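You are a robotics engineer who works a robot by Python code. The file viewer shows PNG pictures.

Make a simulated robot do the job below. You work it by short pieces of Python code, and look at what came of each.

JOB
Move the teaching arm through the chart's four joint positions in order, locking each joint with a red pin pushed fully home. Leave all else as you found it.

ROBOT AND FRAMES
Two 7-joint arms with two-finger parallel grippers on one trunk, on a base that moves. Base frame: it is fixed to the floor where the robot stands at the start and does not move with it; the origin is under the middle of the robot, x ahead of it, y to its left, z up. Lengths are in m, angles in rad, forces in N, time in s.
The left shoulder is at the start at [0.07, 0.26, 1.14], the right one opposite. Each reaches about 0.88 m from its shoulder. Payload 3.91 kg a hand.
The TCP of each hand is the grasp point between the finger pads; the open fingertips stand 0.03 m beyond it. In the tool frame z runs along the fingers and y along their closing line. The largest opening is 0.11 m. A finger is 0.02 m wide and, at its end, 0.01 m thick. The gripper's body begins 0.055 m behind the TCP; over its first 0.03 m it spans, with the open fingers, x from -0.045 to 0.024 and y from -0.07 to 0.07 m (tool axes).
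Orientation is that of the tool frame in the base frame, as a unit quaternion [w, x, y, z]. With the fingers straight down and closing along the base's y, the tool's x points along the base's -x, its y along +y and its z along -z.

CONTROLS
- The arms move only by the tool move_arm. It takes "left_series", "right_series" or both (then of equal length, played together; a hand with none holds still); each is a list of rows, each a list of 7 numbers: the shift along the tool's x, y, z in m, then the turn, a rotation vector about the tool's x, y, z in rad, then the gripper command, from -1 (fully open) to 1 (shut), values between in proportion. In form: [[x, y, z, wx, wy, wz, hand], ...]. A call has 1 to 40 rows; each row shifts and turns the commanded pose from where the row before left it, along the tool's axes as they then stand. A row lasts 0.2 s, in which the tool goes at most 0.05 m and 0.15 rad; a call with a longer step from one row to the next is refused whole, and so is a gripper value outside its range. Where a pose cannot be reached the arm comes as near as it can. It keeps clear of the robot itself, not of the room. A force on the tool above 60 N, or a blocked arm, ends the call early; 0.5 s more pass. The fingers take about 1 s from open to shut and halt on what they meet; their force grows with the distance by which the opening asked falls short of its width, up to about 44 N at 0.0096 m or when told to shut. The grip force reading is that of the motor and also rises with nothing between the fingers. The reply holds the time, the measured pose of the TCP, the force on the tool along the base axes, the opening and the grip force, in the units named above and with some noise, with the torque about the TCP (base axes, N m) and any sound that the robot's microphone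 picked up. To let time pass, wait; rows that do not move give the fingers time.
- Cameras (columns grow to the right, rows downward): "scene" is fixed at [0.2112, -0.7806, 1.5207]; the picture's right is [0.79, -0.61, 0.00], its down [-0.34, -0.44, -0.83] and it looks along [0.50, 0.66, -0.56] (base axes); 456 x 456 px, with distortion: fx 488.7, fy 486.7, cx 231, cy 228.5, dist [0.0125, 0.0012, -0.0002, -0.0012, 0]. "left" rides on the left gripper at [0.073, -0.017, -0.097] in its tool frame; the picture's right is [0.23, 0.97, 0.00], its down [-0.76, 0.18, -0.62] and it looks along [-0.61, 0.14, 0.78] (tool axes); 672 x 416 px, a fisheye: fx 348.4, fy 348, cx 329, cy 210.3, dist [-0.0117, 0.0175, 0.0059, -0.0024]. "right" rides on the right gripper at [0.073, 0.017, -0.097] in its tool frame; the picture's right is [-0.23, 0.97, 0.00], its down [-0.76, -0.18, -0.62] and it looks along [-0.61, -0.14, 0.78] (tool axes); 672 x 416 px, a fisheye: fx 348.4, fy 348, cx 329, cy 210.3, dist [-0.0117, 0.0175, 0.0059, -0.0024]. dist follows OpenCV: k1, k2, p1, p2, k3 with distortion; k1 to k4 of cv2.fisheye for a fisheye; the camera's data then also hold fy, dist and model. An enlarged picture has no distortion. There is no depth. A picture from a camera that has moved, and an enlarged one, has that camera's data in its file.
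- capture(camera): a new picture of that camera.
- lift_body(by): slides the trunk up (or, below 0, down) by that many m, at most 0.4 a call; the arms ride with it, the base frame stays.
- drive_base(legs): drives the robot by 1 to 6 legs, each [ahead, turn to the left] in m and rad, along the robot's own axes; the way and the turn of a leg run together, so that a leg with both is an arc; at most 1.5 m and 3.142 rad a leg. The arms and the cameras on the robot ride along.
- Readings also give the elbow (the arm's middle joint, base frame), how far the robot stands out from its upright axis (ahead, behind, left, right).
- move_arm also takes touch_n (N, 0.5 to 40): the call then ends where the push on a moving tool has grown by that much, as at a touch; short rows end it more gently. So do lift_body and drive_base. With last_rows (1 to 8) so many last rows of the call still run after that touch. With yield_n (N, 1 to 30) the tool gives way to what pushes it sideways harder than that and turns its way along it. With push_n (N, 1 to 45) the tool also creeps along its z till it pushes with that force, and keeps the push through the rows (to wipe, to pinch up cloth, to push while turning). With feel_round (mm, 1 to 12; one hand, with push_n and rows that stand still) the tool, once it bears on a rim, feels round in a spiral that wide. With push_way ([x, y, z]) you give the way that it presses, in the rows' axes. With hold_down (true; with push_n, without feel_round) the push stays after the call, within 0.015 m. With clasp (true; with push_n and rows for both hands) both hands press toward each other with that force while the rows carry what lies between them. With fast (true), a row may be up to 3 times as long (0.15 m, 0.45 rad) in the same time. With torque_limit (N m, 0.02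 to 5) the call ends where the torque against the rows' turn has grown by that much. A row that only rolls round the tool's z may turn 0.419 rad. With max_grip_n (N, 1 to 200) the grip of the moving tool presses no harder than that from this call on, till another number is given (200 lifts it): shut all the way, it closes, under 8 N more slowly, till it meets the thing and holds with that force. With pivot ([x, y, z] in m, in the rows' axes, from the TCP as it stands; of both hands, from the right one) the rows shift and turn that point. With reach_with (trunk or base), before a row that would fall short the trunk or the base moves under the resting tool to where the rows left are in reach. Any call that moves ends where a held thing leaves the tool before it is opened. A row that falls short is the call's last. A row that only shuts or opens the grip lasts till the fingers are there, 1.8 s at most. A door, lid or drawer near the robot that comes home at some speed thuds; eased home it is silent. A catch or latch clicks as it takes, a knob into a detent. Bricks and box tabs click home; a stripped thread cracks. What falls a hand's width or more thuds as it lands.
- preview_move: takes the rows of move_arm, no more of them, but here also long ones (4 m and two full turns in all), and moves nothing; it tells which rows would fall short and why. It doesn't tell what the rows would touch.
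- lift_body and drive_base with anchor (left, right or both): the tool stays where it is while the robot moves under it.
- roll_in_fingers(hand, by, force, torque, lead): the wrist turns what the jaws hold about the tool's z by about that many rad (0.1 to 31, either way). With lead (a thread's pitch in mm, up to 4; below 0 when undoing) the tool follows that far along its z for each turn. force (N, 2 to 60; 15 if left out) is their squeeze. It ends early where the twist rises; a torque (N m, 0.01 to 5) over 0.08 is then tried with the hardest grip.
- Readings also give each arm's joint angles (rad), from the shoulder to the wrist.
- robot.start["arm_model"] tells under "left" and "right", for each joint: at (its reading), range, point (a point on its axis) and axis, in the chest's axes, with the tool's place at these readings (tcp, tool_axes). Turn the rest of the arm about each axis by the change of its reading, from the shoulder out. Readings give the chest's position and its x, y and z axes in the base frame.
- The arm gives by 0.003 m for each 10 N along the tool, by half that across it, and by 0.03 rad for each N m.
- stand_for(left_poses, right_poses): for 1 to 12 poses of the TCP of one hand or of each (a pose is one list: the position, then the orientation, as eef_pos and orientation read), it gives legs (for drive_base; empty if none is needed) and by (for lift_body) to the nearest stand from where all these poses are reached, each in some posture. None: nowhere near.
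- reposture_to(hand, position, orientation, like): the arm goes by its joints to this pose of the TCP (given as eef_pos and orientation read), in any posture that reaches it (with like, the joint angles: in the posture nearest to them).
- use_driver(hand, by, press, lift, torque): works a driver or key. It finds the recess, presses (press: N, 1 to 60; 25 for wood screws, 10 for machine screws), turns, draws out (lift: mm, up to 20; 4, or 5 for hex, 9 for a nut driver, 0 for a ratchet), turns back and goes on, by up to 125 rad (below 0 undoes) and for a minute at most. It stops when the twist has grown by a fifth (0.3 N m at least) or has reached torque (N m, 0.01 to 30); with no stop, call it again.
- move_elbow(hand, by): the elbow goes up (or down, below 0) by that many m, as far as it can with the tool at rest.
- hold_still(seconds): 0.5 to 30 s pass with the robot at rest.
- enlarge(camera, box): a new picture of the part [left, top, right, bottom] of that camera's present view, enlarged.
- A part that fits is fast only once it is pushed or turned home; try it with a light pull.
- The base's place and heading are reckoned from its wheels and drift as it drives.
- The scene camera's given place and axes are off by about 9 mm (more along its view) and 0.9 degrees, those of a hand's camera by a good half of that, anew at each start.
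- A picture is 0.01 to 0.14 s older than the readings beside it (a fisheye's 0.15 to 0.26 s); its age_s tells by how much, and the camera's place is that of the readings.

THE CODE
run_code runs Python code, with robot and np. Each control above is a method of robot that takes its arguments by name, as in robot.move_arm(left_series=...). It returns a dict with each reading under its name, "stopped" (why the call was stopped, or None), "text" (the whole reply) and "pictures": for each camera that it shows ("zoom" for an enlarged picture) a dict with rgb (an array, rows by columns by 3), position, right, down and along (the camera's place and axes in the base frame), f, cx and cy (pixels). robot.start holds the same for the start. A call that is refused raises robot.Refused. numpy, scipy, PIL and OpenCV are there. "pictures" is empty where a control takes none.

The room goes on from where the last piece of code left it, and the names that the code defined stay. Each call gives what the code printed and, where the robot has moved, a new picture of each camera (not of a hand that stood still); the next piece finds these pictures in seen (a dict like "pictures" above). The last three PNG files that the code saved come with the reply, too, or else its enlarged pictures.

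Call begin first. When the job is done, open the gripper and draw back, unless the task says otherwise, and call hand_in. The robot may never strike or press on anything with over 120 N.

Request:
begin()

```text
The code runs in /workdir/runs/start0.
clock: 0.0
left_eef_pos: [0.3596, 0.1426, 1.1444]
left_orientation: [0.0, -0.001, 1.0, -0.001]
left_force: [-0.3, -0.6, 0.3]
left_ft_torque: [0.0, -0.02, 0.0]
left_grip_width: 0.1097
left_grip_force: 0.1
left_joint angles: [2.414, 0.435, -1.616, 2.192, -1.333, 0.798, -2.869]
left_elbow: [0.3089, 0.3932, 1.4026]
right_eef_pos: [0.3706, -0.1081, 1.0969]
right_orientation: [0.0, 0.0, 1.0, -0.001]
right_force: [0.0, -0.1, 0.5]
right_ft_torque: [-0.01, 0.01, 0.0]
right_grip_width: 0.11
right_grip_force: 0.1
right_joint angles: [2.175, 0.335, -1.459, 2.196, -1.459, 0.639, -2.784]
right_elbow: [0.3712, -0.3562, 1.3517]
trunk travel left (down, up): [-0.65, 0.29]
robot x, y, heading: [-0.0017, 0.0012, 0.005]
stands out: [0.45, 0.284, 0.452, 0.422]
chest position: [0.0002, 0.0006, 1.1396]
chest axes: [[1.0, 0.0, -0.0001], [0.0, 1.0, 0.0], [0.0001, 0.0, 1.0]]
at 0 s; pictures: scene, right, left
```

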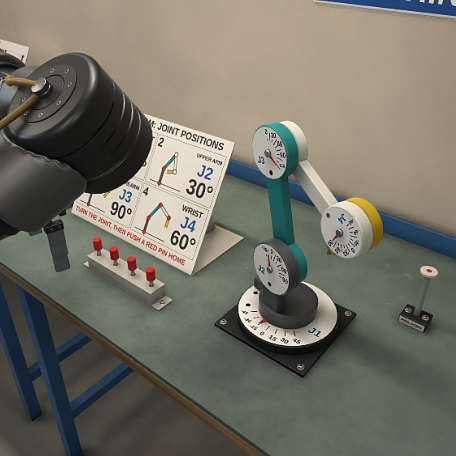

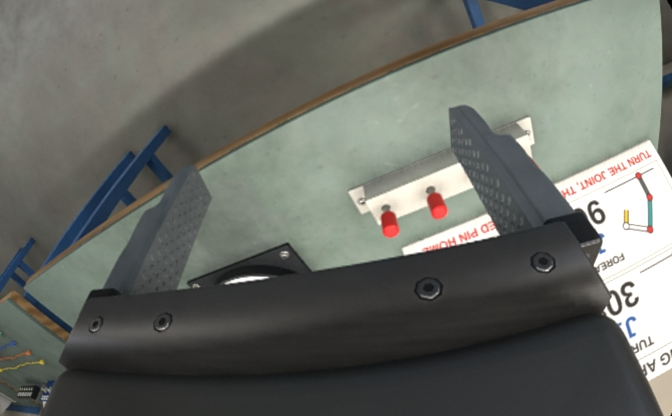

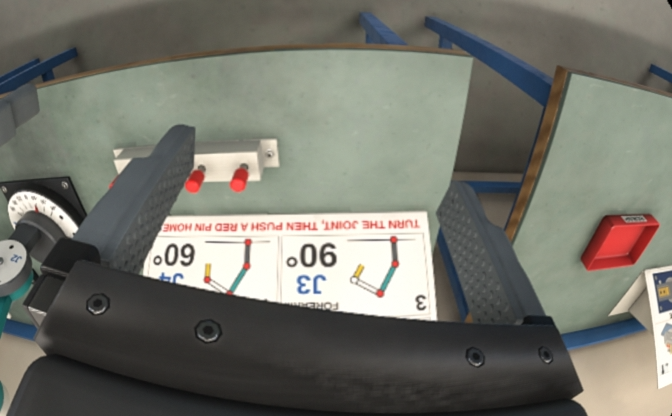

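```python
print(robot.start.keys())
for k,v in robot.start['pictures'].items():
    print(k,{a:b for a,b in v.items() if a!='rgb'})
print(robot.start['arm_model'])
r=robot.enlarge(camera='scene',box=[70,110,250,290])
r=robot.enlarge(camera='scene',box=[210,110,400,300])
r=robot.enlarge(camera='scene',box=[210,230,370,390])
```

```text
dict_keys(['stopped', 'text', 'clock', 'left_eef_pos', 'left_orientation', 'left_force', 'left_ft_torque', 'left_grip_width', 'left_grip_force', 'left_joint angles', 'left_elbow', 'right_eef_pos', 'right_orientation', 'right_force', 'right_ft_torque', 'right_grip_width', 'right_grip_force', 'right_joint angles', 'right_elbow', 'trunk travel left (down, up)', 'robot x, y, heading', 'stands out', 'chest position', 'chest axes', 'pictures', 'arm_model'])
scene {'position': array([ 0.2112, -0.7806,  1.5207]), 'right': array([ 0.7949, -0.6067,  0.    ]), 'down': array([-0.3371, -0.4416, -0.8315]), 'along': array([ 0.5045,  0.661 , -0.5555]), 'f': 488.7, 'cx': 231.0, 'cy': 228.5, 'fy': 486.7, 'dist': array([ 0.0125,  0.0012, -0.0002, -0.0012,  0.    ]), 'model': 'radial', 'age_s': 0.036}
right {'position': array([ 0.2969, -0.0919,  1.194 ]), 'right': array([ 2.268e-01,  9.739e-01, -6.000e-04]), 'down': array([ 0.7627, -0.1773,  0.622 ]), 'along': array([ 0.6057, -0.1415, -0.783 ]), 'f': 348.4, 'cx': 329.0, 'cy': 210.3, 'fy': 348.0, 'dist': array([-0.0117,  0.0175,  0.0059, -0.0024]), 'model': 'fisheye', 'age_s': 0.176}
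left {'position': array([0.2878, 0.1252, 1.2418]), 'right': array([-0.2275,  0.9738, -0.0019]), 'down': array([0.7614, 0.1792, 0.623 ]), 'along': array([ 0.607 ,  0.1404, -0.7822]), 'f': 348.4, 'cx': 329.0, 'cy': 210.3, 'fy': 348.0, 'dist': array([-0.0117,  0.0175,  0.0059, -0.0024]), 'model': 'fisheye', 'age_s': 0.238}
{'left': {'at': [2.41431, 0.43406, -1.61548, 2.19248, -1.33291, 0.79814, -2.86984], 'range': [[-1.15192, 2.96706], [-0.40143, 2.56563], [-2.56563, 2.56563], [0.03491, 2.51327], [-1.46608, 1.46608], [-2.00713, 2.00713], [-3.00197, 3.00197]], 'point': [[0.0698, 0.1878, 0.0001], [0.0698, 0.2601, 0.0001], [0.1383, 0.3079, 0.077], [0.3077, 0.3912, 0.2654], [0.306, 0.1576, 0.2496], [0.3596, 0.1427, 0.1955], [0.3596, 0.1426, 0.1405]], 'axis': [[0.0, -1.0, 0.0], [-0.7471, 0.0, 0.6647], [-0.6031, -0.4205, -0.6778], [0.7339, 0.0405, -0.6781], [-0.6723, 0.1859, -0.7165], [0.2673, 0.9636, -0.0007], [-0.0004, 0.0008, 1.0]], 'slides': [False, False, False, False, False, False, False], 'tcp': [0.3597, 0.1425, 0.0055], 'tool_axes': [[-1.0, -0.0012, -0.0004], [-0.0012, 1.0, -0.0008], [0.0004, -0.0008, -1.0]]}, 'right': {'at': [2.17398, 0.33528, -1.45979, 2.19475, -1.45997, 0.63897, -2.78345], 'range': [[-1.15192, 2.96706], [-0.40143, 2.56563], [-2.56563, 2.56563], [0.03491, 2.51327], [-1.46608, 1.46608], [-2.00713, 2.00713], [-3.00197, 3.00197]], 'point': [[0.0698, -0.1878, 0.0001], [0.0698, -0.2602, 0.0001], [0.1581, -0.2975, 0.0609], [0.3705, -0.3556, 0.2114], [0.3272, -0.1255, 0.2094], [0.3705, -0.1093, 0.1471], [0.3705, -0.1092, 0.0921]], 'axis': [[0.0, -1.0, 0.0], [0.5673, 0.0, -0.8235], [0.7776, -0.3291, 0.5357], [-0.5939, -0.1047, 0.7977], [0.7517, 0.2813, 0.5965], [-0.3507, 0.9365, 0.0005], [0.0, 0.0005, -1.0]], 'slides': [False, False, False, False, False, False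, False], 'tcp': [0.3705, -0.1092, -0.0429], 'tool_axes': [[-1.0, -0.0003, 0.0], [-0.0003, 1.0, 0.0005], [0.0, 0.0005, -1.0]]}}
at 0 s; pictures: 002_zoom.png, 003_zoom.png, 004_zoom.png
```

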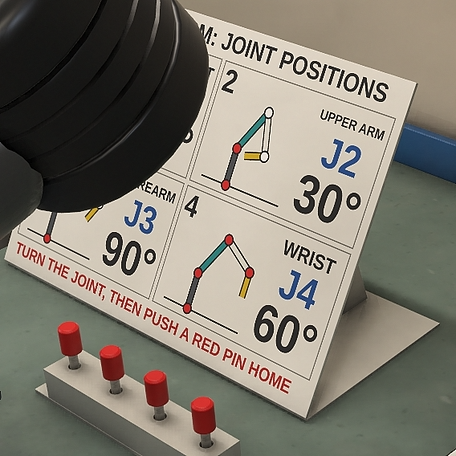

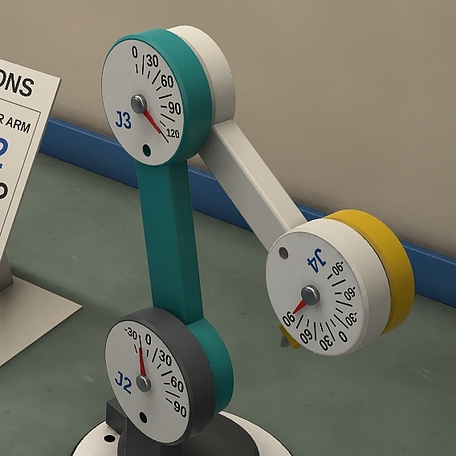

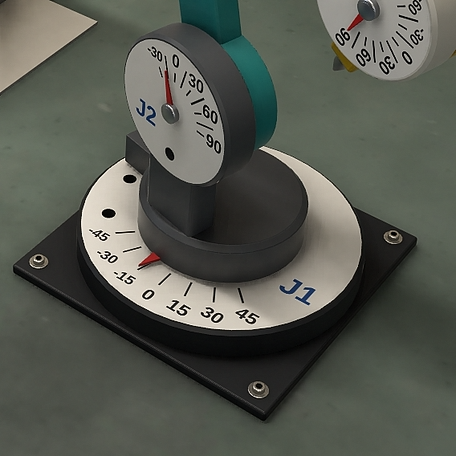

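```python
import cv2
from scipy.spatial.transform import Rotation as Rot
from PIL import Image
np.set_printoptions(precision=4,suppress=True,linewidth=150)
def ray(p,u,v):
    pt=np.array([[[u,v]]],float)
    K=np.array([[p['f'],0,p['cx']],[0,p.get('fy',p['f']),p['cy']],[0,0,1]])
    m=p.get('model')
    if m=='fisheye': n=cv2.fisheye.undistortPoints(pt,K,np.array(p['dist']))[0,0]
    elif m=='radial': n=cv2.undistortPoints(pt,K,np.array(p['dist']))[0,0]
    else: n=[(u-p['cx'])/p['f'],(v-p['cy'])/p.get('fy',p['f'])]
    d=n[0]*np.array(p['right'])+n[1]*np.array(p['down'])+np.array(p['along'])
    return np.array(p['position']),d/np.linalg.norm(d)
def proj(p,X):
    X=np.atleast_2d(X)-np.array(p['position'])
    c=np.stack([X@p['right'],X@p['down'],X@p['along']],1)
    K=np.array([[p['f'],0,p['cx']],[0,p.get('fy',p['f']),p['cy']],[0,0,1]])
    m=p.get('model')
    if m=='fisheye': return cv2.fisheye.projectPoints(c[None],np.zeros(3),np.zeros(3),K,np.array(p['dist']))[0].reshape(-1,2)
    d=np.array(p['dist']) if m=='radial' else np.zeros(5)
    return cv2.projectPoints(c,np.zeros(3),np.zeros(3),K,d)[0].reshape(-1,2)
def tri(rays):
    A=np.zeros((3,3));b=np.zeros(3)
    for o,d in rays:
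        M=np.eye(3)-np.outer(d,d);A+=M;b+=M@o
    X=np.linalg.solve(A,b)
    return X,[float(np.linalg.norm(np.cross(X-o,d))) for o,d in rays]
def onz(p,u,v,z):
    o,d=ray(p,u,v);return o+d*(z-o[2])/d[2]
P=robot.start['pictures']
print('pin4',tri([ray(P['scene'],150.5,270),ray(P['right'],391,230)]))
print('pin3',tri([ray(P['scene'],131.5,260),ray(P['right'],437,212)]))
print('pin2',tri([ray(P['scene'],114,249.5),ray(P['left'],193,186)]))
print('pin1',tri([ray(P['scene'],97,240),ray(P['left'],238,185)]))
print('screw',tri([ray(P['scene'],223.5,321.5),ray(P['right'],284,254),ray(P['left'],65,185)]))
print(r['pictures']['zoom'].keys())
print({a:b for a,b in r['pictures']['zoom'].items() if a!='rgb'})
```

```text
pin4 (array([ 0.5454, -0.084 ,  0.9202]), [0.0032487201056339877, 0.003248720105633936])
pin3 (array([ 0.5305, -0.034 ,  0.9218]), [0.0034820678554724556, 0.0034820678554724894])
pin2 (array([0.5234, 0.0205, 0.9249]), [0.009042923625751808, 0.0090429236257517])
pin1 (array([0.5101, 0.0737, 0.9252]), [0.009211763640693246, 0.009211763640693238])
screw (array([ 0.6174, -0.2324,  0.8603]), [0.009339210294989825, 0.0023158285363513425, 0.01023617515932213])
dict_keys(['position', 'right', 'down', 'along', 'f', 'cx', 'cy', 'age_s', 'rgb'])
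{'position': array([ 0.2112, -0.7806,  1.5207]), 'right': array([ 0.7949, -0.6067,  0.    ]), 'down': array([-0.3371, -0.4416, -0.8315]), 'along': array([ 0.5045,  0.661 , -0.5555]), 'f': 1388.8, 'cx': 60.3, 'cy': -4.5, 'age_s': 0.036}
at 0 s; pictures: none, as the robot has not moved
```

```python
S=dict(robot.start)
GR={'left':-1.0,'right':-1.0}
def upd(r):
    for k,v in r.items():
        if k!='pictures': S[k]=v
    return r
def q2R(q): return Rot.from_quat([q[1],q[2],q[3],q[0]]).as_matrix()
def R2q(R):
    q=Rot.from_matrix(R).as_quat(); return [float(q[3]),float(q[0]),float(q[1]),float(q[2])]
def pose(h): return np.array(S[h+'_eef_pos'],float),q2R(S[h+'_orientation'])
def mkrows(p0,R0,p1,R1,g,step=0.03,astep=0.12,n=None):
    rv=Rot.from_matrix(R0.T@R1).as_rotvec()
    if n is None: n=max(1,int(np.ceil(max(np.linalg.norm(p1-p0)/step,np.linalg.norm(rv)/astep))))
    rows=[];R=R0.copy()
    for i in range(n):
        d=R.T@(p1-p0)/n
        rows.append([float(x) for x in (*d,*(rv/n),g)])
        R=R@Rot.from_rotvec(rv/n).as_matrix()
    return rows
def st(h):
    p,R=pose(h)
    print(h,'p',p,'z',R[:,2],'x',R[:,0],'F',S[h+'_force'],'T',S[h+'_ft_torque'],'w',S[h+'_grip_width'],'gf',S[h+'_grip_force'],'stop',S.get('stopped'))
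def go(h,p=None,R=None,g=None,step=0.03,astep=0.12,quiet=False,**kw):
    p0,R0=pose(h)
    p=p0 if p is None else np.array(p,float); R=R0 if R is None else R
    if g is not None: GR[h]=g
    rows=mkrows(p0,R0,p,R,GR[h],step,astep)
    for i in range(0,len(rows),40):
        r=upd(robot.move_arm(**{h+'_series':rows[i:i+40]},**kw))
        if r['stopped']: break
    if not quiet: st(h)
    return r
def prev(h,p,R):
    p0,R0=pose(h)
    rows=mkrows(p0,R0,np.array(p,float),R,GR[h],0.05,0.15)
    r=robot.preview_move(**{h+'_series':rows}); print(r['text']); return r
def frame(z,x):
    z=np.array(z,float);z/=np.linalg.norm(z);x=np.array(x,float);x=x-z*(x@z);x/=np.linalg.norm(x)
    return np.stack([x,np.cross(z,x),z],1)
def Rz(a): return Rot.from_euler('z',a,degrees=True).as_matrix()
def Ry(a): return Rot.from_euler('y',a,degrees=True).as_matrix()
def Rx(a): return Rot.from_euler('x',a,degrees=True).as_matrix()
RD=frame([0,0,-1],[-1,0,0])
r=go('left',[0.38,0.14,1.2],Rz(-10)@Ry(-30)@RD)
print(r['text'])
```

```text
left p [0.3798 0.1392 1.2009] z [ 0.4962 -0.0881 -0.8637] x [-0.8492  0.1578 -0.5039] F [0.5, 0.0, 0.4] T [0.0, 0.0, -0.01] w 0.1097 gf 0.0 stop None
clock: 1.6
left_eef_pos: [0.3798, 0.1392, 1.2009]
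left_orientation: [0.26, 0.088, 0.961, -0.022]
left_force: [0.5, 0.0, 0.4]
left_ft_torque: [0.0, 0.0, -0.01]
left_grip_width: 0.1097
left_grip_force: 0.0
left_joint angles: [2.674, 0.475, -1.646, 2.36, -1.232, 0.464, -2.899]
left_elbow: [0.2302, 0.4069, 1.4513]
right_eef_pos: [0.3708, -0.1084, 1.0967]
right_orientation: [0.0, 0.0, 1.0, -0.001]
right_force: [-0.4, 0.0, 0.4]
right_ft_torque: [-0.01, 0.0, 0.01]
right_grip_width: 0.11
right_grip_force: 0.0
right_joint angles: [2.171, 0.335, -1.461, 2.196, -1.459, 0.637, -2.784]
right_elbow: [0.3712, -0.3562, 1.3517]
left joints allow a turn about the tool's z of: [0.0, -5.76]
trunk travel left (down, up): [-0.65, 0.29]
robot x, y, heading: [-0.0017, 0.0012, 0.005]
stands out: [0.451, 0.284, 0.471, 0.422]
chest position: [0.0004, -0.0006, 1.1412]
chest axes: [[1.0, 0.0, -0.0002], [0.0, 1.0, 0.0003], [0.0002, -0.0003, 1.0]]
at 2 s; pictures: scene, left
```

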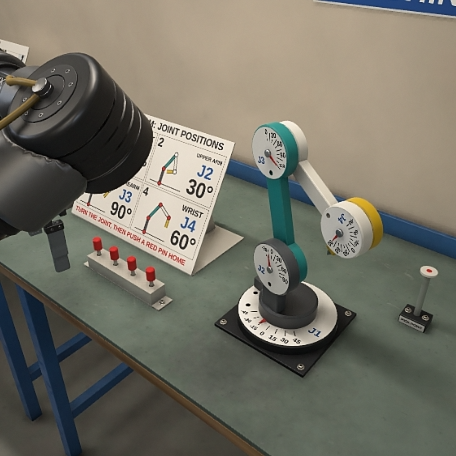

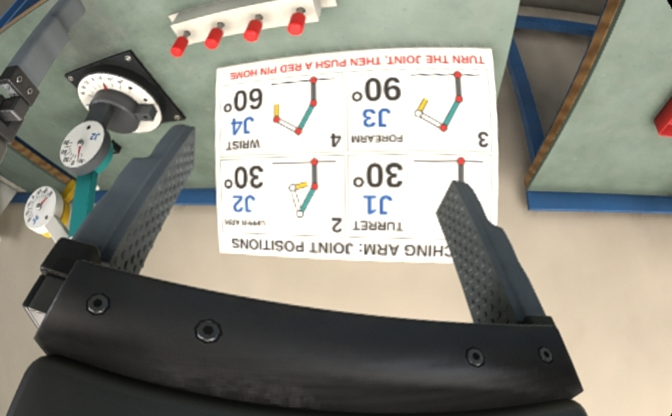

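```python
def zoom(cam,box,name=None,rot=False):
    r=robot.enlarge(camera=cam,box=[int(b) for b in box]); z=r['pictures']['zoom']
    if name:
        im=Image.fromarray(z['rgb'])
        if rot: im=im.rotate(180)
        im.save(name)
    return z
L1=seen['left']
z=zoom('left',[205,35,515,275],'a.png',True)
z=zoom('left',[10,40,210,250],'b.png',True)
z=zoom('scene',[380,250,456,340],'c.png')
```

```text
at 2 s; pictures: a.png, b.png, c.png
```

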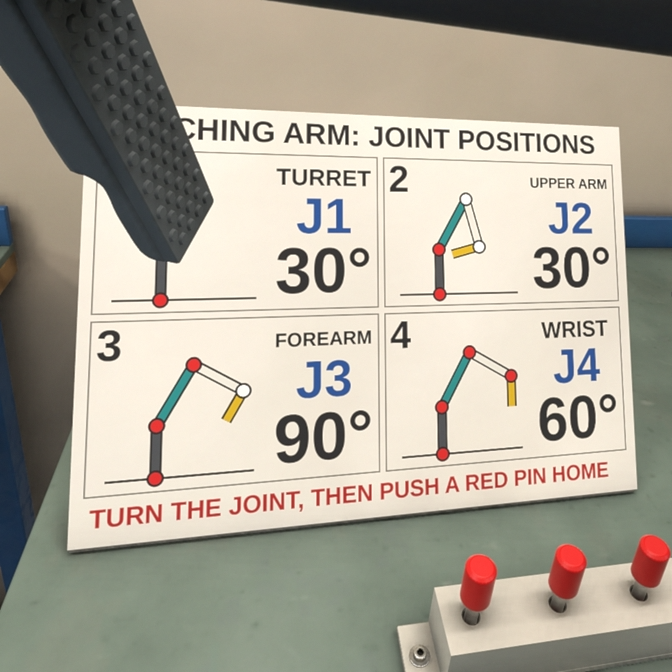

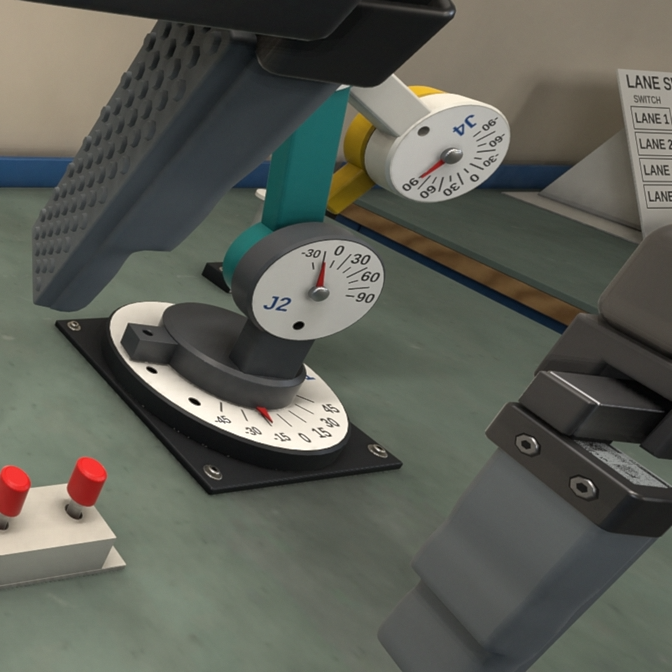

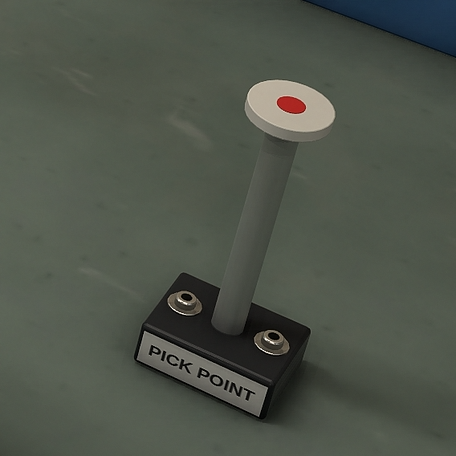

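```python
Zl=zoom('left',[10,40,210,250])
Zs=zoom('scene',[210,110,400,300])
Zs2=zoom('scene',[210,230,370,390])
def rl(u,v): return ray(Zl,671-u,671-v)
print(Zl['rgb'].shape)
print('J2',tri([rl(320,292),ray(Zs,143,384)]))
print('J4',tri([rl(452,155),ray(Zs,310,295)]))
print('J2h',tri([rl(299,325),ray(Zs,143,417)]))
print('J4h',tri([rl(424,131),ray(Zs,284,253)]))
print('s1',tri([rl(212,471),ray(Zs2,38,260)]))
print('s2',tri([rl(378,450),ray(Zs2,258,388)]))
print('hole1',tri([rl(194,401),ray(Zs2,108,213)]))
print('hole2',tri([rl(151,370),ray(Zs2,129,179)]))
for uv in [(38,260),(258,388),(393,236)]: print(onz(Zs2,*uv,0.86))
print(onz(Zl,671-75,671-325,0.86))
```

```text
(672, 672, 3)
J2 (array([ 0.6666, -0.2992,  1.0077]), [0.011356710559973806, 0.011356710559973974])
J4 (array([ 0.714 , -0.3945,  1.1159]), [0.010472110564760514, 0.010472110564760877])
J2h (array([ 0.669 , -0.2988,  0.9748]), [0.010919715354251909, 0.010919715354251932])
J4h (array([ 0.7173, -0.3665,  1.1317]), [0.010270153531274959, 0.010270153531274884])
s1 (array([ 0.6163, -0.2355,  0.8666]), [0.011727180788156174, 0.011727180788156205])
s2 (array([ 0.6551, -0.4041,  0.869 ]), [0.01118298076072005, 0.011182980760720393])
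hole1 (array([ 0.6677, -0.245 ,  0.8881]), [0.01226830585544809, 0.012268305855448195])
hole2 (array([ 0.7014, -0.2263,  0.8882]), [0.01277163238598171, 0.012771632385981578])
[ 0.6069 -0.2376  0.86  ]
[ 0.6478 -0.4046  0.86  ]
[ 0.8124 -0.3658  0.86  ]
[ 0.819  -0.2125  0.86  ]
at 2 s; pictures: 010_zoom.png, 011_zoom.png, 012_zoom.png
```

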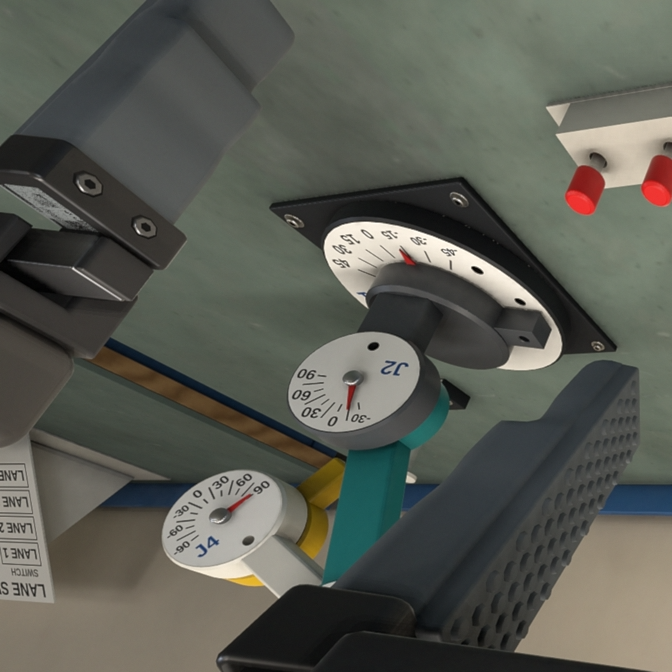

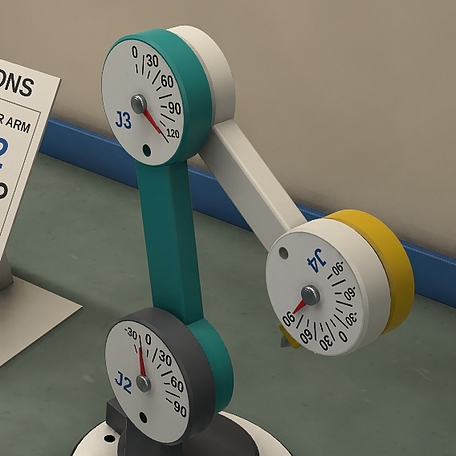

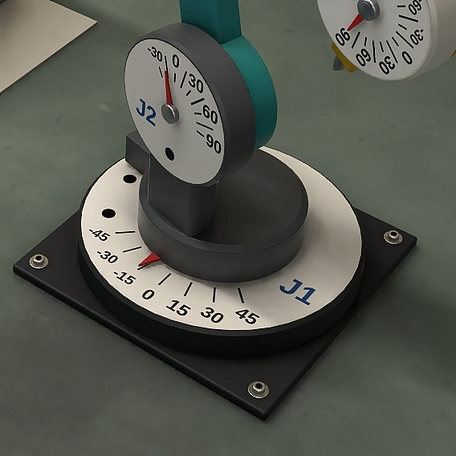

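```python
sc=P['scene']
for uv in [(0,262),(130,358),(262,453)]: print('edge',onz(sc,*uv,0.85))
for uv in [(200,162),(400,70),(560,5)]: print('edgeR',onz(P['right'],*uv,0.85))
for uv in [(100,65),(300,48),(470,56)]: print('edgeL',onz(P['left'],*uv,0.85))
print('pick base',onz(sc,415,322,0.86))
print('chart',onz(sc,192,275,0.85),onz(sc,243,238,0.85),onz(sc,72,214,0.85))
AM=robot.start['arm_model']
def fk(h,q,chest=None,Rc=None,pts=False):
    m=AM[h];R=np.eye(3);t=np.zeros(3);out=[]
    for i in range(7):
        pt=np.array(m['point'][i]);ax=np.array(m['axis'][i]);ax=ax/np.linalg.norm(ax)
        out.append(R@pt+t)
        Ri=Rot.from_rotvec(ax*(q[i]-m['at'][i])).as_matrix()
        t=t+R@(pt-Ri@pt);R=R@Ri
    p=R@np.array(m['tcp'])+t;Rt=R@np.array(m['tool_axes']).T
    c=np.array(S['chest position']) if chest is None else np.array(chest)
    Rc=np.array(S['chest axes']).T if Rc is None else Rc
    if pts: return Rc@p+c,Rc@Rt,np.array(out)@Rc.T+c
    return Rc@p+c,Rc@Rt
print(fk('left',S['left_joint angles']),pose('left'))
from scipy.optimize import least_squares
def ik(h,p,R,q0=None,chest=None,Rc=None,n=12,seed=0):
    rg=np.array(AM[h]['range']);rs=np.random.RandomState(seed);sols=[]
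    mid=rg.mean(1);half=(rg[:,1]-rg[:,0])/2
    def f(q,w):
        a,b=fk(h,q,chest,Rc)
        return np.r_[(a-p),0.2*Rot.from_matrix(R.T@b).as_rotvec(),w*((q-mid)/half)**3]
    for k in range(n):
        q=np.clip(q0,rg[:,0]+1e-3,rg[:,1]-1e-3) if (q0 is not None and k==0) else mid+half*rs.uniform(-.8,.8,7)
        s=least_squares(f,q,bounds=(rg[:,0],rg[:,1]),args=(0.003,),max_nfev=60)
        e=np.linalg.norm(s.fun[:6])
        if e<0.002 and not any(np.abs(s.x-o[1]).max()<0.2 for o in sols):
            sols.append((float(np.min(np.minimum(s.x-rg[:,0],rg[:,1]-s.x))),s.x))
    return sorted(sols,key=lambda a:-a[0])
import time;t=time.time()
Rv=frame([1,0,-0.35],[0,0,1])
for m,q in ik('right',np.array([0.48,-0.33,1.15]),Rv): print(m,q,fk('right',q,pts=True)[2][3])
print(time.time()-t)
prev('right',[0.48,-0.33,1.15],Rv)
```

```text
edge [0.3287 0.2226 0.85  ]
edge [ 0.4281 -0.2028  0.85  ]
edge [ 0.4971 -0.4809  0.85  ]
edgeR [ 0.4563 -0.2874  0.85  ]
edgeR [ 0.4029 -0.0432  0.85  ]
edgeR [0.3486 0.1459 0.85  ]
edgeL [ 0.4268 -0.1448  0.85  ]
edgeL [0.3744 0.1116 0.85  ]
edgeL [0.3291 0.3035 0.85  ]
pick base [ 0.8939 -0.4591  0.86  ]
chart [ 0.6431 -0.0758  0.85  ] [ 0.8182 -0.0328  0.85  ] [0.5354 0.32   0.85  ]
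(array([0.3798, 0.1389, 1.2022]), array([[-0.8489,  0.1792,  0.4972],
       [ 0.1561,  0.9838, -0.088 ],
       [-0.5049,  0.0029, -0.8632]])) (array([0.3798, 0.1392, 1.2009]), array([[-0.8492,  0.1807,  0.4962],
       [ 0.1578,  0.9835, -0.0881],
       [-0.5039,  0.0035, -0.8637]]))
1.488964319229126
right hand would fall short: row 3, 4, 5, 6, 7, 8, 9, 10, 11, 12, 13, 14, 15, 16, 17, 18, 19, 20, 21 (row 3: joint 3, 7 at its end (1 is at the shoulder); short by 0.012 m and 0.157 rad; the last pose is in reach with the trunk moved by -0.1 m; with reach_with the robot looks for a place from which the rows are in reach)
at 2 s; pictures: scene
```

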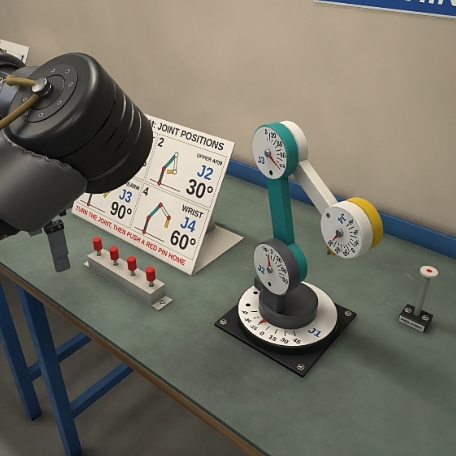

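```python
def hd(a): return np.array([np.cos(np.radians(a)),np.sin(np.radians(a)),0.])
Z=np.array([0,0,1.])
C=np.array([0.71,-0.30,0]);n=hd(223.8);a=hd(-46.2)
J2=C+0.04*n+1.0*Z;J3=J2-0.025*n+0.19*(0.5*a+0.866*Z);J4=J3-0.025*n+0.165*(0.866*a-0.5*Z)
tg={'J2':(J2-0.033*Z+0.05*n,frame(-n,Z)),'J2o':(J2-0.033*Z+0.12*n,frame(-n,Z)),'J3':(J3+0.05*n,frame(-n,Z)),'J3o':(J3+0.12*n,frame(-n,Z)),'J4':(J4+0.04*n,frame(-n,Z)),
 'pin1':(np.array([0.51,0.07,0.94]),frame(-Z,hd(14))),'pin4':(np.array([0.545,-0.085,0.94]),frame(-Z,hd(14)))}
for (bx,by,bh,cz) in [(0,0,0,1.14),(0,0,0,1.3),(0.08,-0.25,14,1.14),(0.08,-0.25,14,1.3),(0.12,-0.4,14,1.25)]:
    print('base',bx,by,bh,cz)
    for k,(p,R) in tg.items():
        s=ik('right',p,R,chest=[bx,by,cz],Rc=Rz(bh),n=5)
        print('  ',k,(round(s[0][0],2),s[0][1].round(2)) if s else None)
```

```text
base 0 0 0 1.14
   J2 (0.91, array([ 0.9 ,  1.14, -1.19,  1.6 ,  0.13,  0.38, -1.86]))
   J2o (0.84, array([ 0.74,  1.29, -1.1 ,  1.67,  0.19,  0.46, -1.84]))
   J3 (1.18, array([ 1.46,  1.04, -1.24,  1.24, -0.29,  0.55, -1.72]))
   J3o (1.17, array([ 1.4 ,  1.19, -1.18,  1.34, -0.3 ,  0.62, -1.71]))
   J4 None
   pin1 (0.16, array([ 1.99, -0.24, -2.03,  1.36, -1.09,  0.52, -0.18]))
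   pin4 (0.38, array([ 2.01,  0.12, -2.1 ,  1.6 , -1.09,  0.42, -0.35]))
base 0 0 0 1.3
   J2 (1.02, array([ 0.75,  0.92, -1.37,  1.21,  0.44,  0.59, -1.89]))
   J2o (0.97, array([ 0.63,  1.05, -1.31,  1.28,  0.49,  0.65, -1.88]))
   J3 (1.13, array([ 1.17,  1.  , -1.32,  1.16,  0.05,  0.63, -1.77]))
   J3o (1.23, array([ 1.08,  1.15, -1.26,  1.26,  0.07,  0.68, -1.76]))
   J4 None
   pin1 (0.14, array([ 1.59, -0.26, -2.02,  1.18, -1.15,  0.19, -0.34]))
   pin4 (0.37, array([ 1.63,  0.11, -2.06,  1.45, -1.1 ,  0.11, -0.47]))
base 0.08 -0.25 14 1.14
   J2 (0.22, array([ 0.35,  1.06, -0.8 ,  2.3 ,  0.26, -0.41, -2.25]))
   J2o (0.09, array([-0.1 ,  1.13, -0.42,  2.42,  0.24, -0.32, -2.28]))
   J3 (0.37, array([ 0.96,  1.21, -0.64,  2.15, -0.41, -0.32, -1.56]))
   J3o (0.23, array([ 0.49,  1.39, -0.2 ,  2.28, -0.34, -0.24, -1.5 ]))
   J4 (0.92, array([ 1.07,  1.17, -1.03,  1.59, -0.11,  0.14, -1.76]))
   pin1 None
   pin4 (0.24, array([ 2.01, -0.17, -2.01,  1.52, -1.08,  0.46,  0.13]))
base 0.08 -0.25 14 1.3
   J2 (0.6, array([ 0.4 ,  0.94, -1.29,  1.91,  0.66, -0.06, -2.36]))
   J2o (0.49, array([ 0.09,  1.04, -1.05,  2.02,  0.63,  0.04, -2.43]))
   J3 (0.44, array([ 0.72,  1.21, -1.03,  2.07,  0.19, -0.22, -1.94]))
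   J3o (0.32, array([ 0.42,  1.4 , -0.86,  2.2 ,  0.32, -0.15, -1.95]))
   J4 (1.12, array([ 0.88,  1.06, -1.25,  1.39,  0.28,  0.28, -1.84]))
   pin1 None
   pin4 (0.21, array([ 1.61, -0.19, -2.02,  1.36, -1.13,  0.13, -0.  ]))
base 0.12 -0.4 14 1.25
   J2 (0.32, array([ 0.52,  0.62, -1.39,  2.06,  0.76, -0.43, -2.69]))
   J2o (0.18, array([ 0.22,  0.7 , -1.17,  2.23,  0.67, -0.36, -2.83]))
   J3 (0.28, array([ 0.84,  0.83, -0.95,  2.23, -0.01, -0.73, -2.04]))
   J3o (0.09, array([ 0.56,  0.9 , -0.62,  2.43, -0.16, -0.75, -2.01]))
   J4 (0.78, array([ 0.91,  0.93, -1.17,  1.73,  0.16, -0.18, -1.97]))
   pin1 None
   pin4 None
at 2 s; pictures: none, as the robot has not moved
```

```python
r=upd(robot.lift_body(by=0.12)); st('right')
def zdir(h,pitch): return hd(h)*np.cos(np.radians(pitch))-Z*np.sin(np.radians(pitch))
def fr(h,pitch,roll=0):
    z=zdir(h,pitch); x=hd(h)*np.sin(np.radians(pitch))+Z*np.cos(np.radians(pitch))
    return frame(z,x)@Rz(roll)
pv=np.array([0.50,-0.30,1.15]);Rv=fr(0,25)
s=ik('right',pv,Rv); print(s)
print(S['right_joint angles'])
```

```text
right p [ 0.3711 -0.1093  1.2165] z [-0.002 -0.002 -1.   ] x [-1.     0.     0.002] F [0.4, 0.6, -0.4] T [0.01, -0.02, 0.03] w 0.11 gf 0.0 stop None
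[]
[2.178, 0.335, -1.461, 2.192, -1.459, 0.642, -2.787]
at 4 s; pictures: scene, right, left
```

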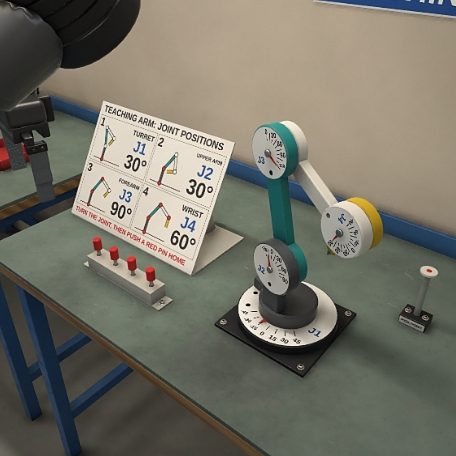

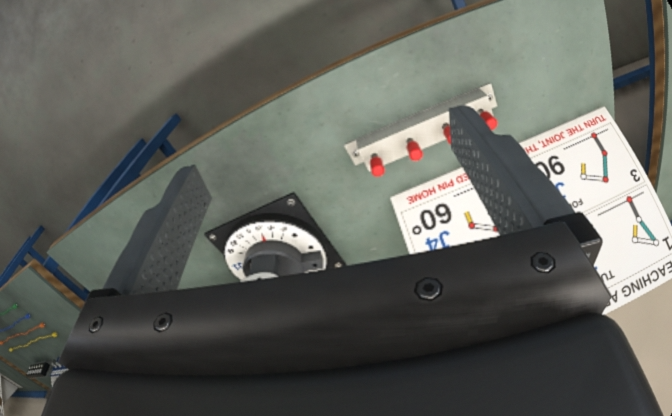

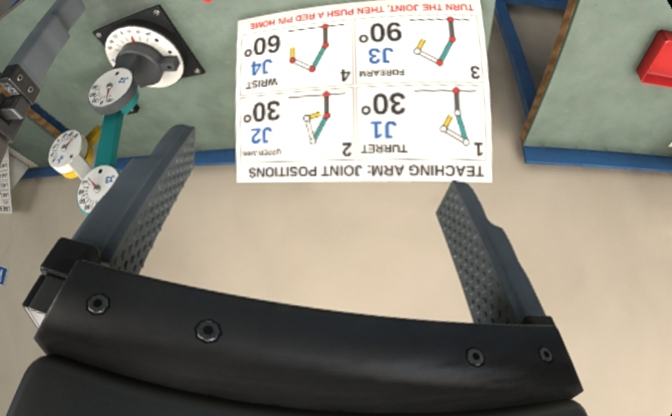

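```python
for pv,h,pt in [([0.52,-0.40,1.15],30,20),([0.52,-0.36,1.15],20,20),([0.55,-0.3,1.1],0,20),([0.53,-0.3,1.15],10,30),([0.52,-0.2,1.15],-10,30),([0.55,-0.15,1.15],-20,40),([0.55,-0.45,1.15],45,10)]:
    s=ik('right',np.array(pv),fr(h,pt),n=6); print(pv,h,pt,[(round(m,2),q.round(2)) for m,q in s])
```

```text
[0.52, -0.4, 1.15] 30 20 [(0.33, array([ 0.48,  1.58, -0.57,  2.18, -0.27, -0.09, -1.58]))]
[0.52, -0.36, 1.15] 20 20 [(0.16, array([-0.5 ,  1.88,  0.13,  2.35,  0.1 , -0.51, -1.45])), (0.16, array([ 0.73,  1.44, -0.7 ,  2.35, -0.46, -0.5 , -1.43]))]
[0.55, -0.3, 1.1] 0 20 [(0.12, array([ 1.43,  1.05, -1.55,  2.39, -0.76, -1.25, -0.84])), (0.12, array([ 0.35,  0.06, -0.14,  2.39,  0.9 , -1.49,  2.38]))]
[0.53, -0.3, 1.15] 10 30 [(0.09, array([-0.74,  2.24,  0.57,  2.43, -0.47, -0.81, -0.66])), (0.07, array([ 1.91,  1.08, -1.78,  2.44, -1.02, -0.78, -0.57])), (0.01, array([ 0.56,  0.25, -0.13,  2.43,  0.8 , -2.  ,  2.54]))]
[0.52, -0.2, 1.15] -10 30 [(0.0, array([ 1.78,  0.55, -2.2 ,  2.46,  1.14, -2.01, -2.08]))]
[0.55, -0.15, 1.15] -20 40 [(0.24, array([ 2.33, -0.03, -2.28,  2.15, -1.23, -0.3 ,  0.83]))]
[0.55, -0.45, 1.15] 45 10 [(0.72, array([ 0.67,  1.5 , -0.82,  1.8 , -0.11,  0.49, -1.76])), (0.56, array([-0.59,  1.81,  0.06,  1.79,  0.42,  0.47, -1.57]))]
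at 4 s; pictures: none, as the robot has not moved
```

```python
pv=np.array([0.50,-0.22,1.17]);Rv=fr(-10,62,180)
r=prev('right',pv,Rv)
print(ik('right',pv,Rv,n=6))
```

```text
every row is in reach
[(0.14952438944585467, array([ 2.3827,  0.4602, -2.1219,  2.2499, -1.1599,  0.0019, -2.8524]))]
at 4 s; pictures: scene
```

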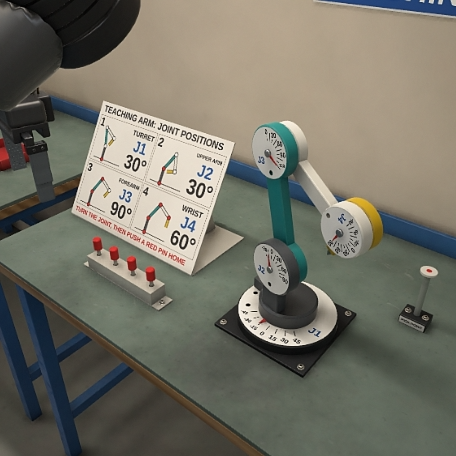

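```python
r=go('right',pv,Rv)
r=upd(robot.hold_still(seconds=0.6)); st('right')
z=zoom('right',[200,0,470,270],'a.png',True)
```

```text
right p [ 0.4995 -0.2206  1.1703] z [ 0.4642 -0.0792 -0.8822] x [-0.8689  0.1526 -0.4709] F [-0.3, -0.4, 0.1] T [0.01, 0.02, -0.04] w 0.11 gf 0.0 stop None
right p [ 0.4995 -0.2206  1.1703] z [ 0.464  -0.0812 -0.8821] x [-0.8689  0.1521 -0.471 ] F [0.5, 0.0, 0.5] T [0.0, -0.01, -0.01] w 0.11 gf 0.1 stop None
at 6 s; pictures: scene, right, a.png
```

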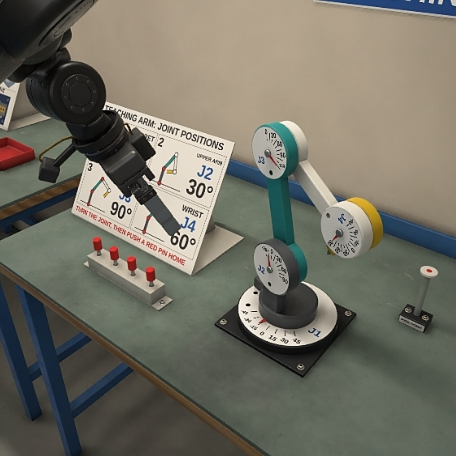

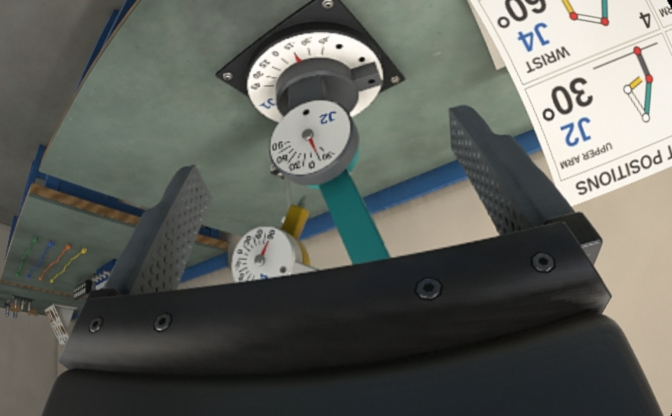

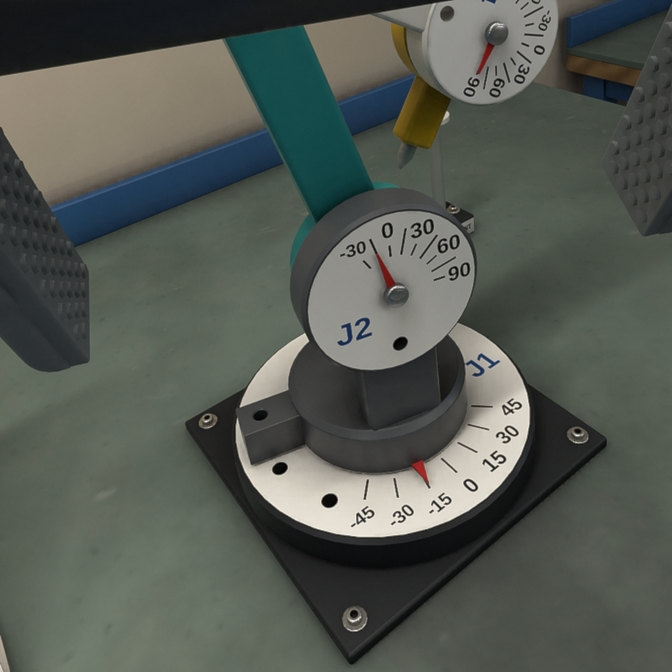

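```python
V1=seen['right'];Z1=z
def blob(z,uv,rad=40,kind='dark',thr=0.5):
    im=z['rgb'].astype(float)
    if kind=='dark': g=im.mean(2)
    elif kind=='red': g=255-np.clip((im[...,0]-np.maximum(im[...,1],im[...,2]))*2,0,255)
    g=cv2.GaussianBlur(g,(0,0),1.0)
    u,v=int(round(uv[0])),int(round(uv[1]));H,W=g.shape
    x0,x1,y0,y1=max(0,u-rad),min(W,u+rad),max(0,v-rad),min(H,v+rad)
    sub=g[y0:y1,x0:x1]
    lo=np.percentile(sub,1);hi=np.percentile(sub,70)
    m=(sub<lo+thr*(hi-lo)).astype(np.uint8)
    nl,lab,stt,cen=cv2.connectedComponentsWithStats(m)
    best=None
    for i in range(1,nl):
        x,y,w,h,A=stt[i]
        if A<25 or x==0 or y==0 or x+w==m.shape[1] or y+h==m.shape[0]: continue
        cs,_=cv2.findContours((lab==i).astype(np.uint8),cv2.RETR_EXTERNAL,cv2.CHAIN_APPROX_NONE)
        if len(cs[0])<8: continue
        e=cv2.fitEllipse(cs[0]);Ae=np.pi*(e[1][0]+1)*(e[1][1]+1)/4
        if abs(A/Ae-1)>0.2: continue
        d=np.hypot(cen[i][0]+x0-uv[0],cen[i][1]+y0-uv[1])
        if best is None or d<best[0]: best=(d,cen[i][0]+x0,cen[i][1]+y0,max(e[1])+1,min(e[1])+1)
    return None if best is None else best[1:]
for i in range(4):
    r=robot.enlarge(camera='right',box=[284,0,396,112]);z=r['pictures']['zoom']
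    if i==0: print(r.keys())
    X=ray(Z1,671-329,671-500); uv=proj(z,X[0]+0.4*X[1])[0]
    b=blob(z,uv); print(b,z['position'],z['along'],z['f'],z['cx'],z['cy'],ray(z,b[0],b[1])[1])
```

```text
dict_keys(['stopped', 'text', '4.68 times; it has an f, cx and cy of its own', 'pictures'])
(np.float64(327.58484848484846), np.float64(313.810101010101), 38.86775588989258, 32.636539459228516) [ 0.393  -0.185   1.2217] [ 0.8651 -0.2964 -0.4046] 1631.3 275.0 1145.6 [ 0.6255 -0.1281 -0.7696]
(np.float64(327.58484848484846), np.float64(313.810101010101), 38.86775588989258, 32.636539459228516) [ 0.393  -0.185   1.2217] [ 0.8651 -0.2964 -0.4046] 1631.3 275.0 1145.6 [ 0.6255 -0.1281 -0.7696]
(np.float64(327.58484848484846), np.float64(313.810101010101), 38.86775588989258, 32.636539459228516) [ 0.393  -0.185   1.2217] [ 0.8651 -0.2964 -0.4046] 1631.3 275.0 1145.6 [ 0.6255 -0.1281 -0.7696]
(np.float64(327.58484848484846), np.float64(313.810101010101), 38.86775588989258, 32.636539459228516) [ 0.393  -0.185   1.2217] [ 0.8651 -0.2964 -0.4046] 1631.3 275.0 1145.6 [ 0.6255 -0.1281 -0.7696]
at 6 s; pictures: 024_zoom.png, 025_zoom.png, 026_zoom.png
```

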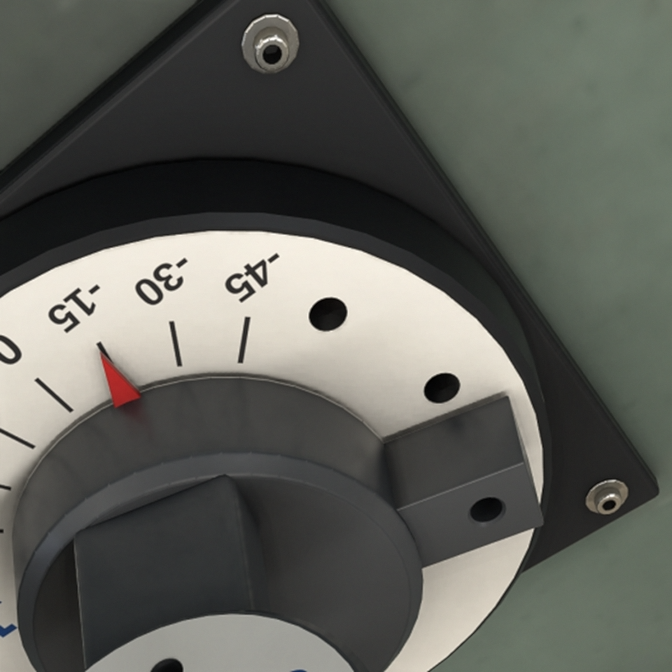

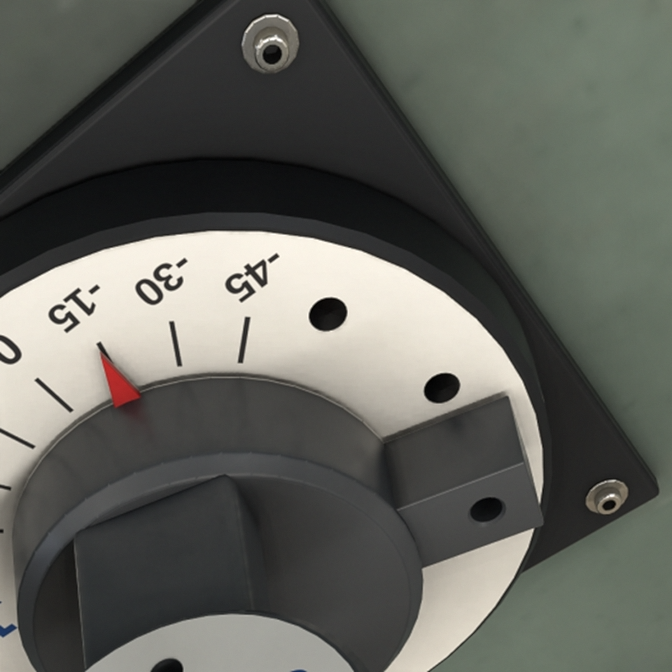

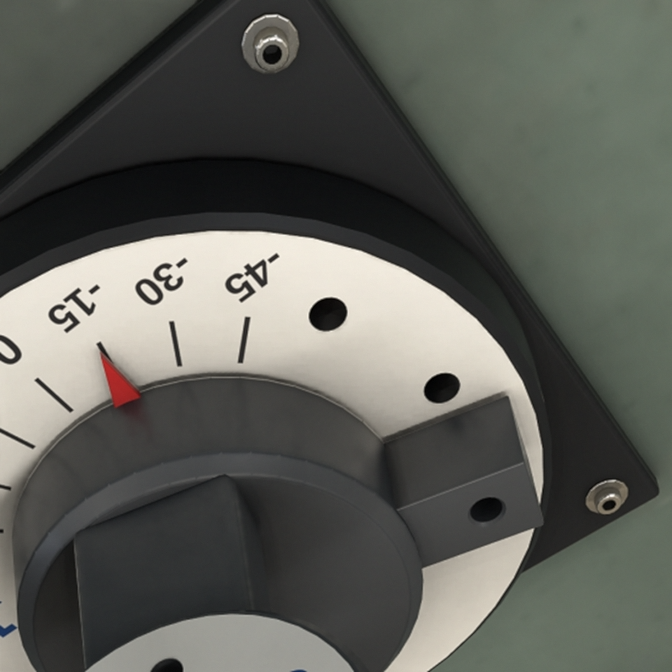

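```python
F={}
def z1(u,v,zz): return onz(Z1,671-u,671-v,zz)
F['hA']=z1(329,500,0.882);F['hB']=z1(280,468,0.882);F['lug']=z1(260,415,0.908)
F['s1']=z1(355,616,0.864);F['s2']=z1(578,434,0.864);F['s4']=z1(208,419,0.864)
F['j2h']=tri([ray(Z1,671-401,671-343),ray(Zs,143,417)])[0]
F['j4h']=tri([ray(Z1,671-446,671-13),ray(Zs,284,253)])[0]
for k in F: print(k,F[k])
OBS=[]
def zoomat(cam,X,half=44,pic=None):
    pic=pic or CUR[cam]
    uv=proj(pic,X)[0]
    H,W=pic['rgb'].shape[:2]
    if not(4<uv[0]<W-4 and 4<uv[1]<H-4): return None
    x0=int(np.clip(uv[0]-half,0,W-2*half));y0=int(np.clip(uv[1]-half,0,H-2*half))
    return zoom(cam,[x0,y0,x0+2*half,y0+2*half])
CUR={}
def cap(cam):
    CUR[cam]=robot.capture(camera=cam)['pictures'][cam]; return CUR[cam]
def crop(z,uv,s=80,out=200):
    M=np.array([[out/(2*s),0,out/2-uv[0]*out/(2*s)],[0,out/(2*s),out/2-uv[1]*out/(2*s)]])
    return cv2.warpAffine(z['rgb'],M,(out,out),flags=cv2.INTER_CUBIC)
def montage(ts,name,cols=4):
    if not ts: return
    while len(ts)%cols: ts=ts+[np.zeros_like(ts[0])]
    Image.fromarray(np.vstack([np.hstack(ts[i:i+cols]) for i in range(0,len(ts),cols)])).save(name)
def observe(cam,keys,vid,rad=60,name='m.png'):
    cap(cam);ts=[];Rt=pose(cam)[1] if cam!='scene' else np.eye(3)
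    for k in keys:
        z=zoomat(cam,F[k])
        if z is None: continue
        uv=proj(z,F[k])[0]
        b=blob(z,uv,rad,'red' if k.startswith('red') else 'dark')
        t=crop(z,uv)
        if b:
            o,d=ray(z,b[0],b[1]);OBS.append(dict(k=k,v=vid,cam=cam,o=o,d=d,Rt=Rt,size=b[2]/z['f']*(d@z['along'])))
            cv2.drawMarker(t,(int(100+(b[0]-uv[0])*1.25),int(100+(b[1]-uv[1])*1.25)),(0,255,0),cv2.MARKER_CROSS,10,1)
        cv2.putText(t,k,(3,15),0,0.55,(255,0,255),2);ts.append(t)
    montage(ts,name)
observe('right',list(F),1)
```

```text
hA [ 0.6691 -0.2416  0.882 ]
hB [ 0.7023 -0.2229  0.882 ]
lug [ 0.7208 -0.22    0.908 ]
s1 [ 0.6159 -0.2337  0.864 ]
s2 [ 0.6582 -0.3993  0.864 ]
s4 [ 0.7801 -0.1919  0.864 ]
j2h [ 0.6694 -0.2952  0.9643]
j4h [ 0.7228 -0.3606  1.1196]
at 6 s; pictures: m.png
```

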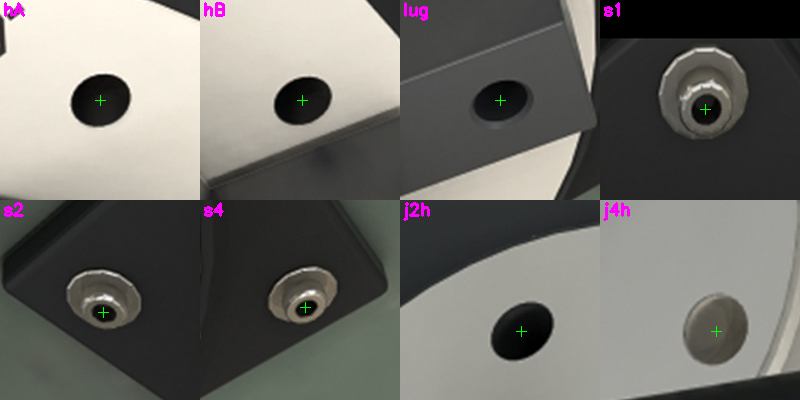

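```python
CAMT={'right':np.array([0.073,0.017,-0.097]),'left':np.array([0.073,-0.017,-0.097])}
def lookpose(h,campos,target,roll):
    # tool pose so that the direction vt (tool axes) looks from campos to target; roll 0 = camera on top
    vt=np.array([-0.42,-0.08 if h=='right' else 0.08,0.9]);vt/=np.linalg.norm(vt)
    A=frame(vt,[1,0,0]);B=frame(np.array(target)-np.array(campos),Z)@Rz(roll)
    R=B@A.T
    return np.array(campos)-R@CAMT[h],R
T0=np.array([0.68,-0.27,0.92])
cands=[([0.42,-0.30,1.10],180),([0.45,-0.10,1.15],180),([0.45,-0.15,1.18],120),([0.45,-0.15,1.18],240),([0.45,-0.30,1.18],90),([0.45,-0.30,1.18],-90),([0.45,-0.40,1.18],0),([0.45,-0.45,1.10],0),([0.45,-0.2,1.18],0),([0.52,-0.1,1.2],0),([0.5,-0.5,1.12],-45),([0.5,-0.5,1.12],45)]
for c,ro in cands:
    p,R=lookpose('right',c,T0,ro);s=ik('right',p,R,n=5)
    print(c,ro,p,R[:,2],[(round(m,2),q.round(2)) for m,q in s[:2]])
```

```text
[0.42, -0.3, 1.1] 180 [ 0.533  -0.2954  1.0526] [ 0.4928  0.146  -0.8578] [(0.35, array([ 1.84,  0.94, -1.85,  2.17, -1.1 , -0.33,  2.61])), (0.11, array([ 2.21, -0.25,  2.46,  2.17,  0.91, -0.32,  2.84]))]
[0.45, -0.1, 1.15] 180 [ 0.5326 -0.1714  1.0943] [ 0.4071 -0.1908 -0.8932] [(0.32, array([ 2.2 ,  0.2 , -2.2 ,  2.05, -1.14, -0.04, -2.36]))]
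[0.45, -0.15, 1.18] 120 [ 0.5453 -0.1802  1.1091] [ 0.238  -0.4844 -0.8418] [(0.2, array([ 2.22, -0.04, -2.33,  1.78, -1.27,  0.29,  2.72]))]
[0.45, -0.15, 1.18] 240 [ 0.5164 -0.2136  1.0989] [ 0.6707  0.1101 -0.7335] [(0.12, array([ 2.09,  0.6 , -2.09,  2.39, -1.11, -0.6 , -1.63])), (0.0, array([-1.01,  2.57,  0.98,  2.39, -1.04, -0.61, -1.64]))]
[0.45, -0.3, 1.18] 90 [ 0.532  -0.2643  1.0962] [ 0.585  -0.3471 -0.733 ] [(0.17, array([ 2.23,  0.22, -2.4 ,  2.25, -1.24, -0.36,  1.94]))]
[0.45, -0.3, 1.18] -90 [ 0.5261 -0.3151  1.0851] [ 0.6075  0.5027 -0.6151] [(0.33, array([ 1.31,  1.29, -1.28,  2.18, -0.74, -0.17, -2.65]))]
[0.45, -0.4, 1.18] 0 [ 0.505  -0.3593  1.0783] [ 0.8604  0.3846 -0.3343] [(0.21, array([ 0.34,  1.46, -0.68,  2.3 , -0.06, -0.41, -1.8 ]))]
[0.45, -0.45, 1.1] 0 [ 0.5149 -0.3886  1.016 ] [ 0.8336  0.54   -0.1165] [(0.52, array([ 0.34,  1.39, -1.02,  1.99,  0.39,  0.09, -2.02]))]
[0.45, -0.2, 1.18] 0 [ 0.5128 -0.2104  1.0752] [ 0.8558 -0.353  -0.3781] []
[0.52, -0.1, 1.2] 0 [ 0.5656 -0.1362  1.0921] [ 0.553  -0.7167 -0.4249] []
[0.5, -0.5, 1.12] -45 [ 0.5619 -0.4398  1.033 ] [ 0.4     0.8912 -0.2137] [(0.46, array([ 1.31,  1.26, -1.83,  1.37,  0.15,  0.99, -2.54])), (0.04, array([ 0.69,  1.06, -0.49,  1.2 , -1.14,  0.82,  2.96]))]
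[0.5, -0.5, 1.12] 45 [ 0.5384 -0.4129  1.0427] [ 0.824   0.4696 -0.317 ] [(0.5, array([ 0.33,  1.43, -0.71,  2.01, -0.03, -0.05, -1.22]))]
at 6 s; pictures: none, as the robot has not moved
```

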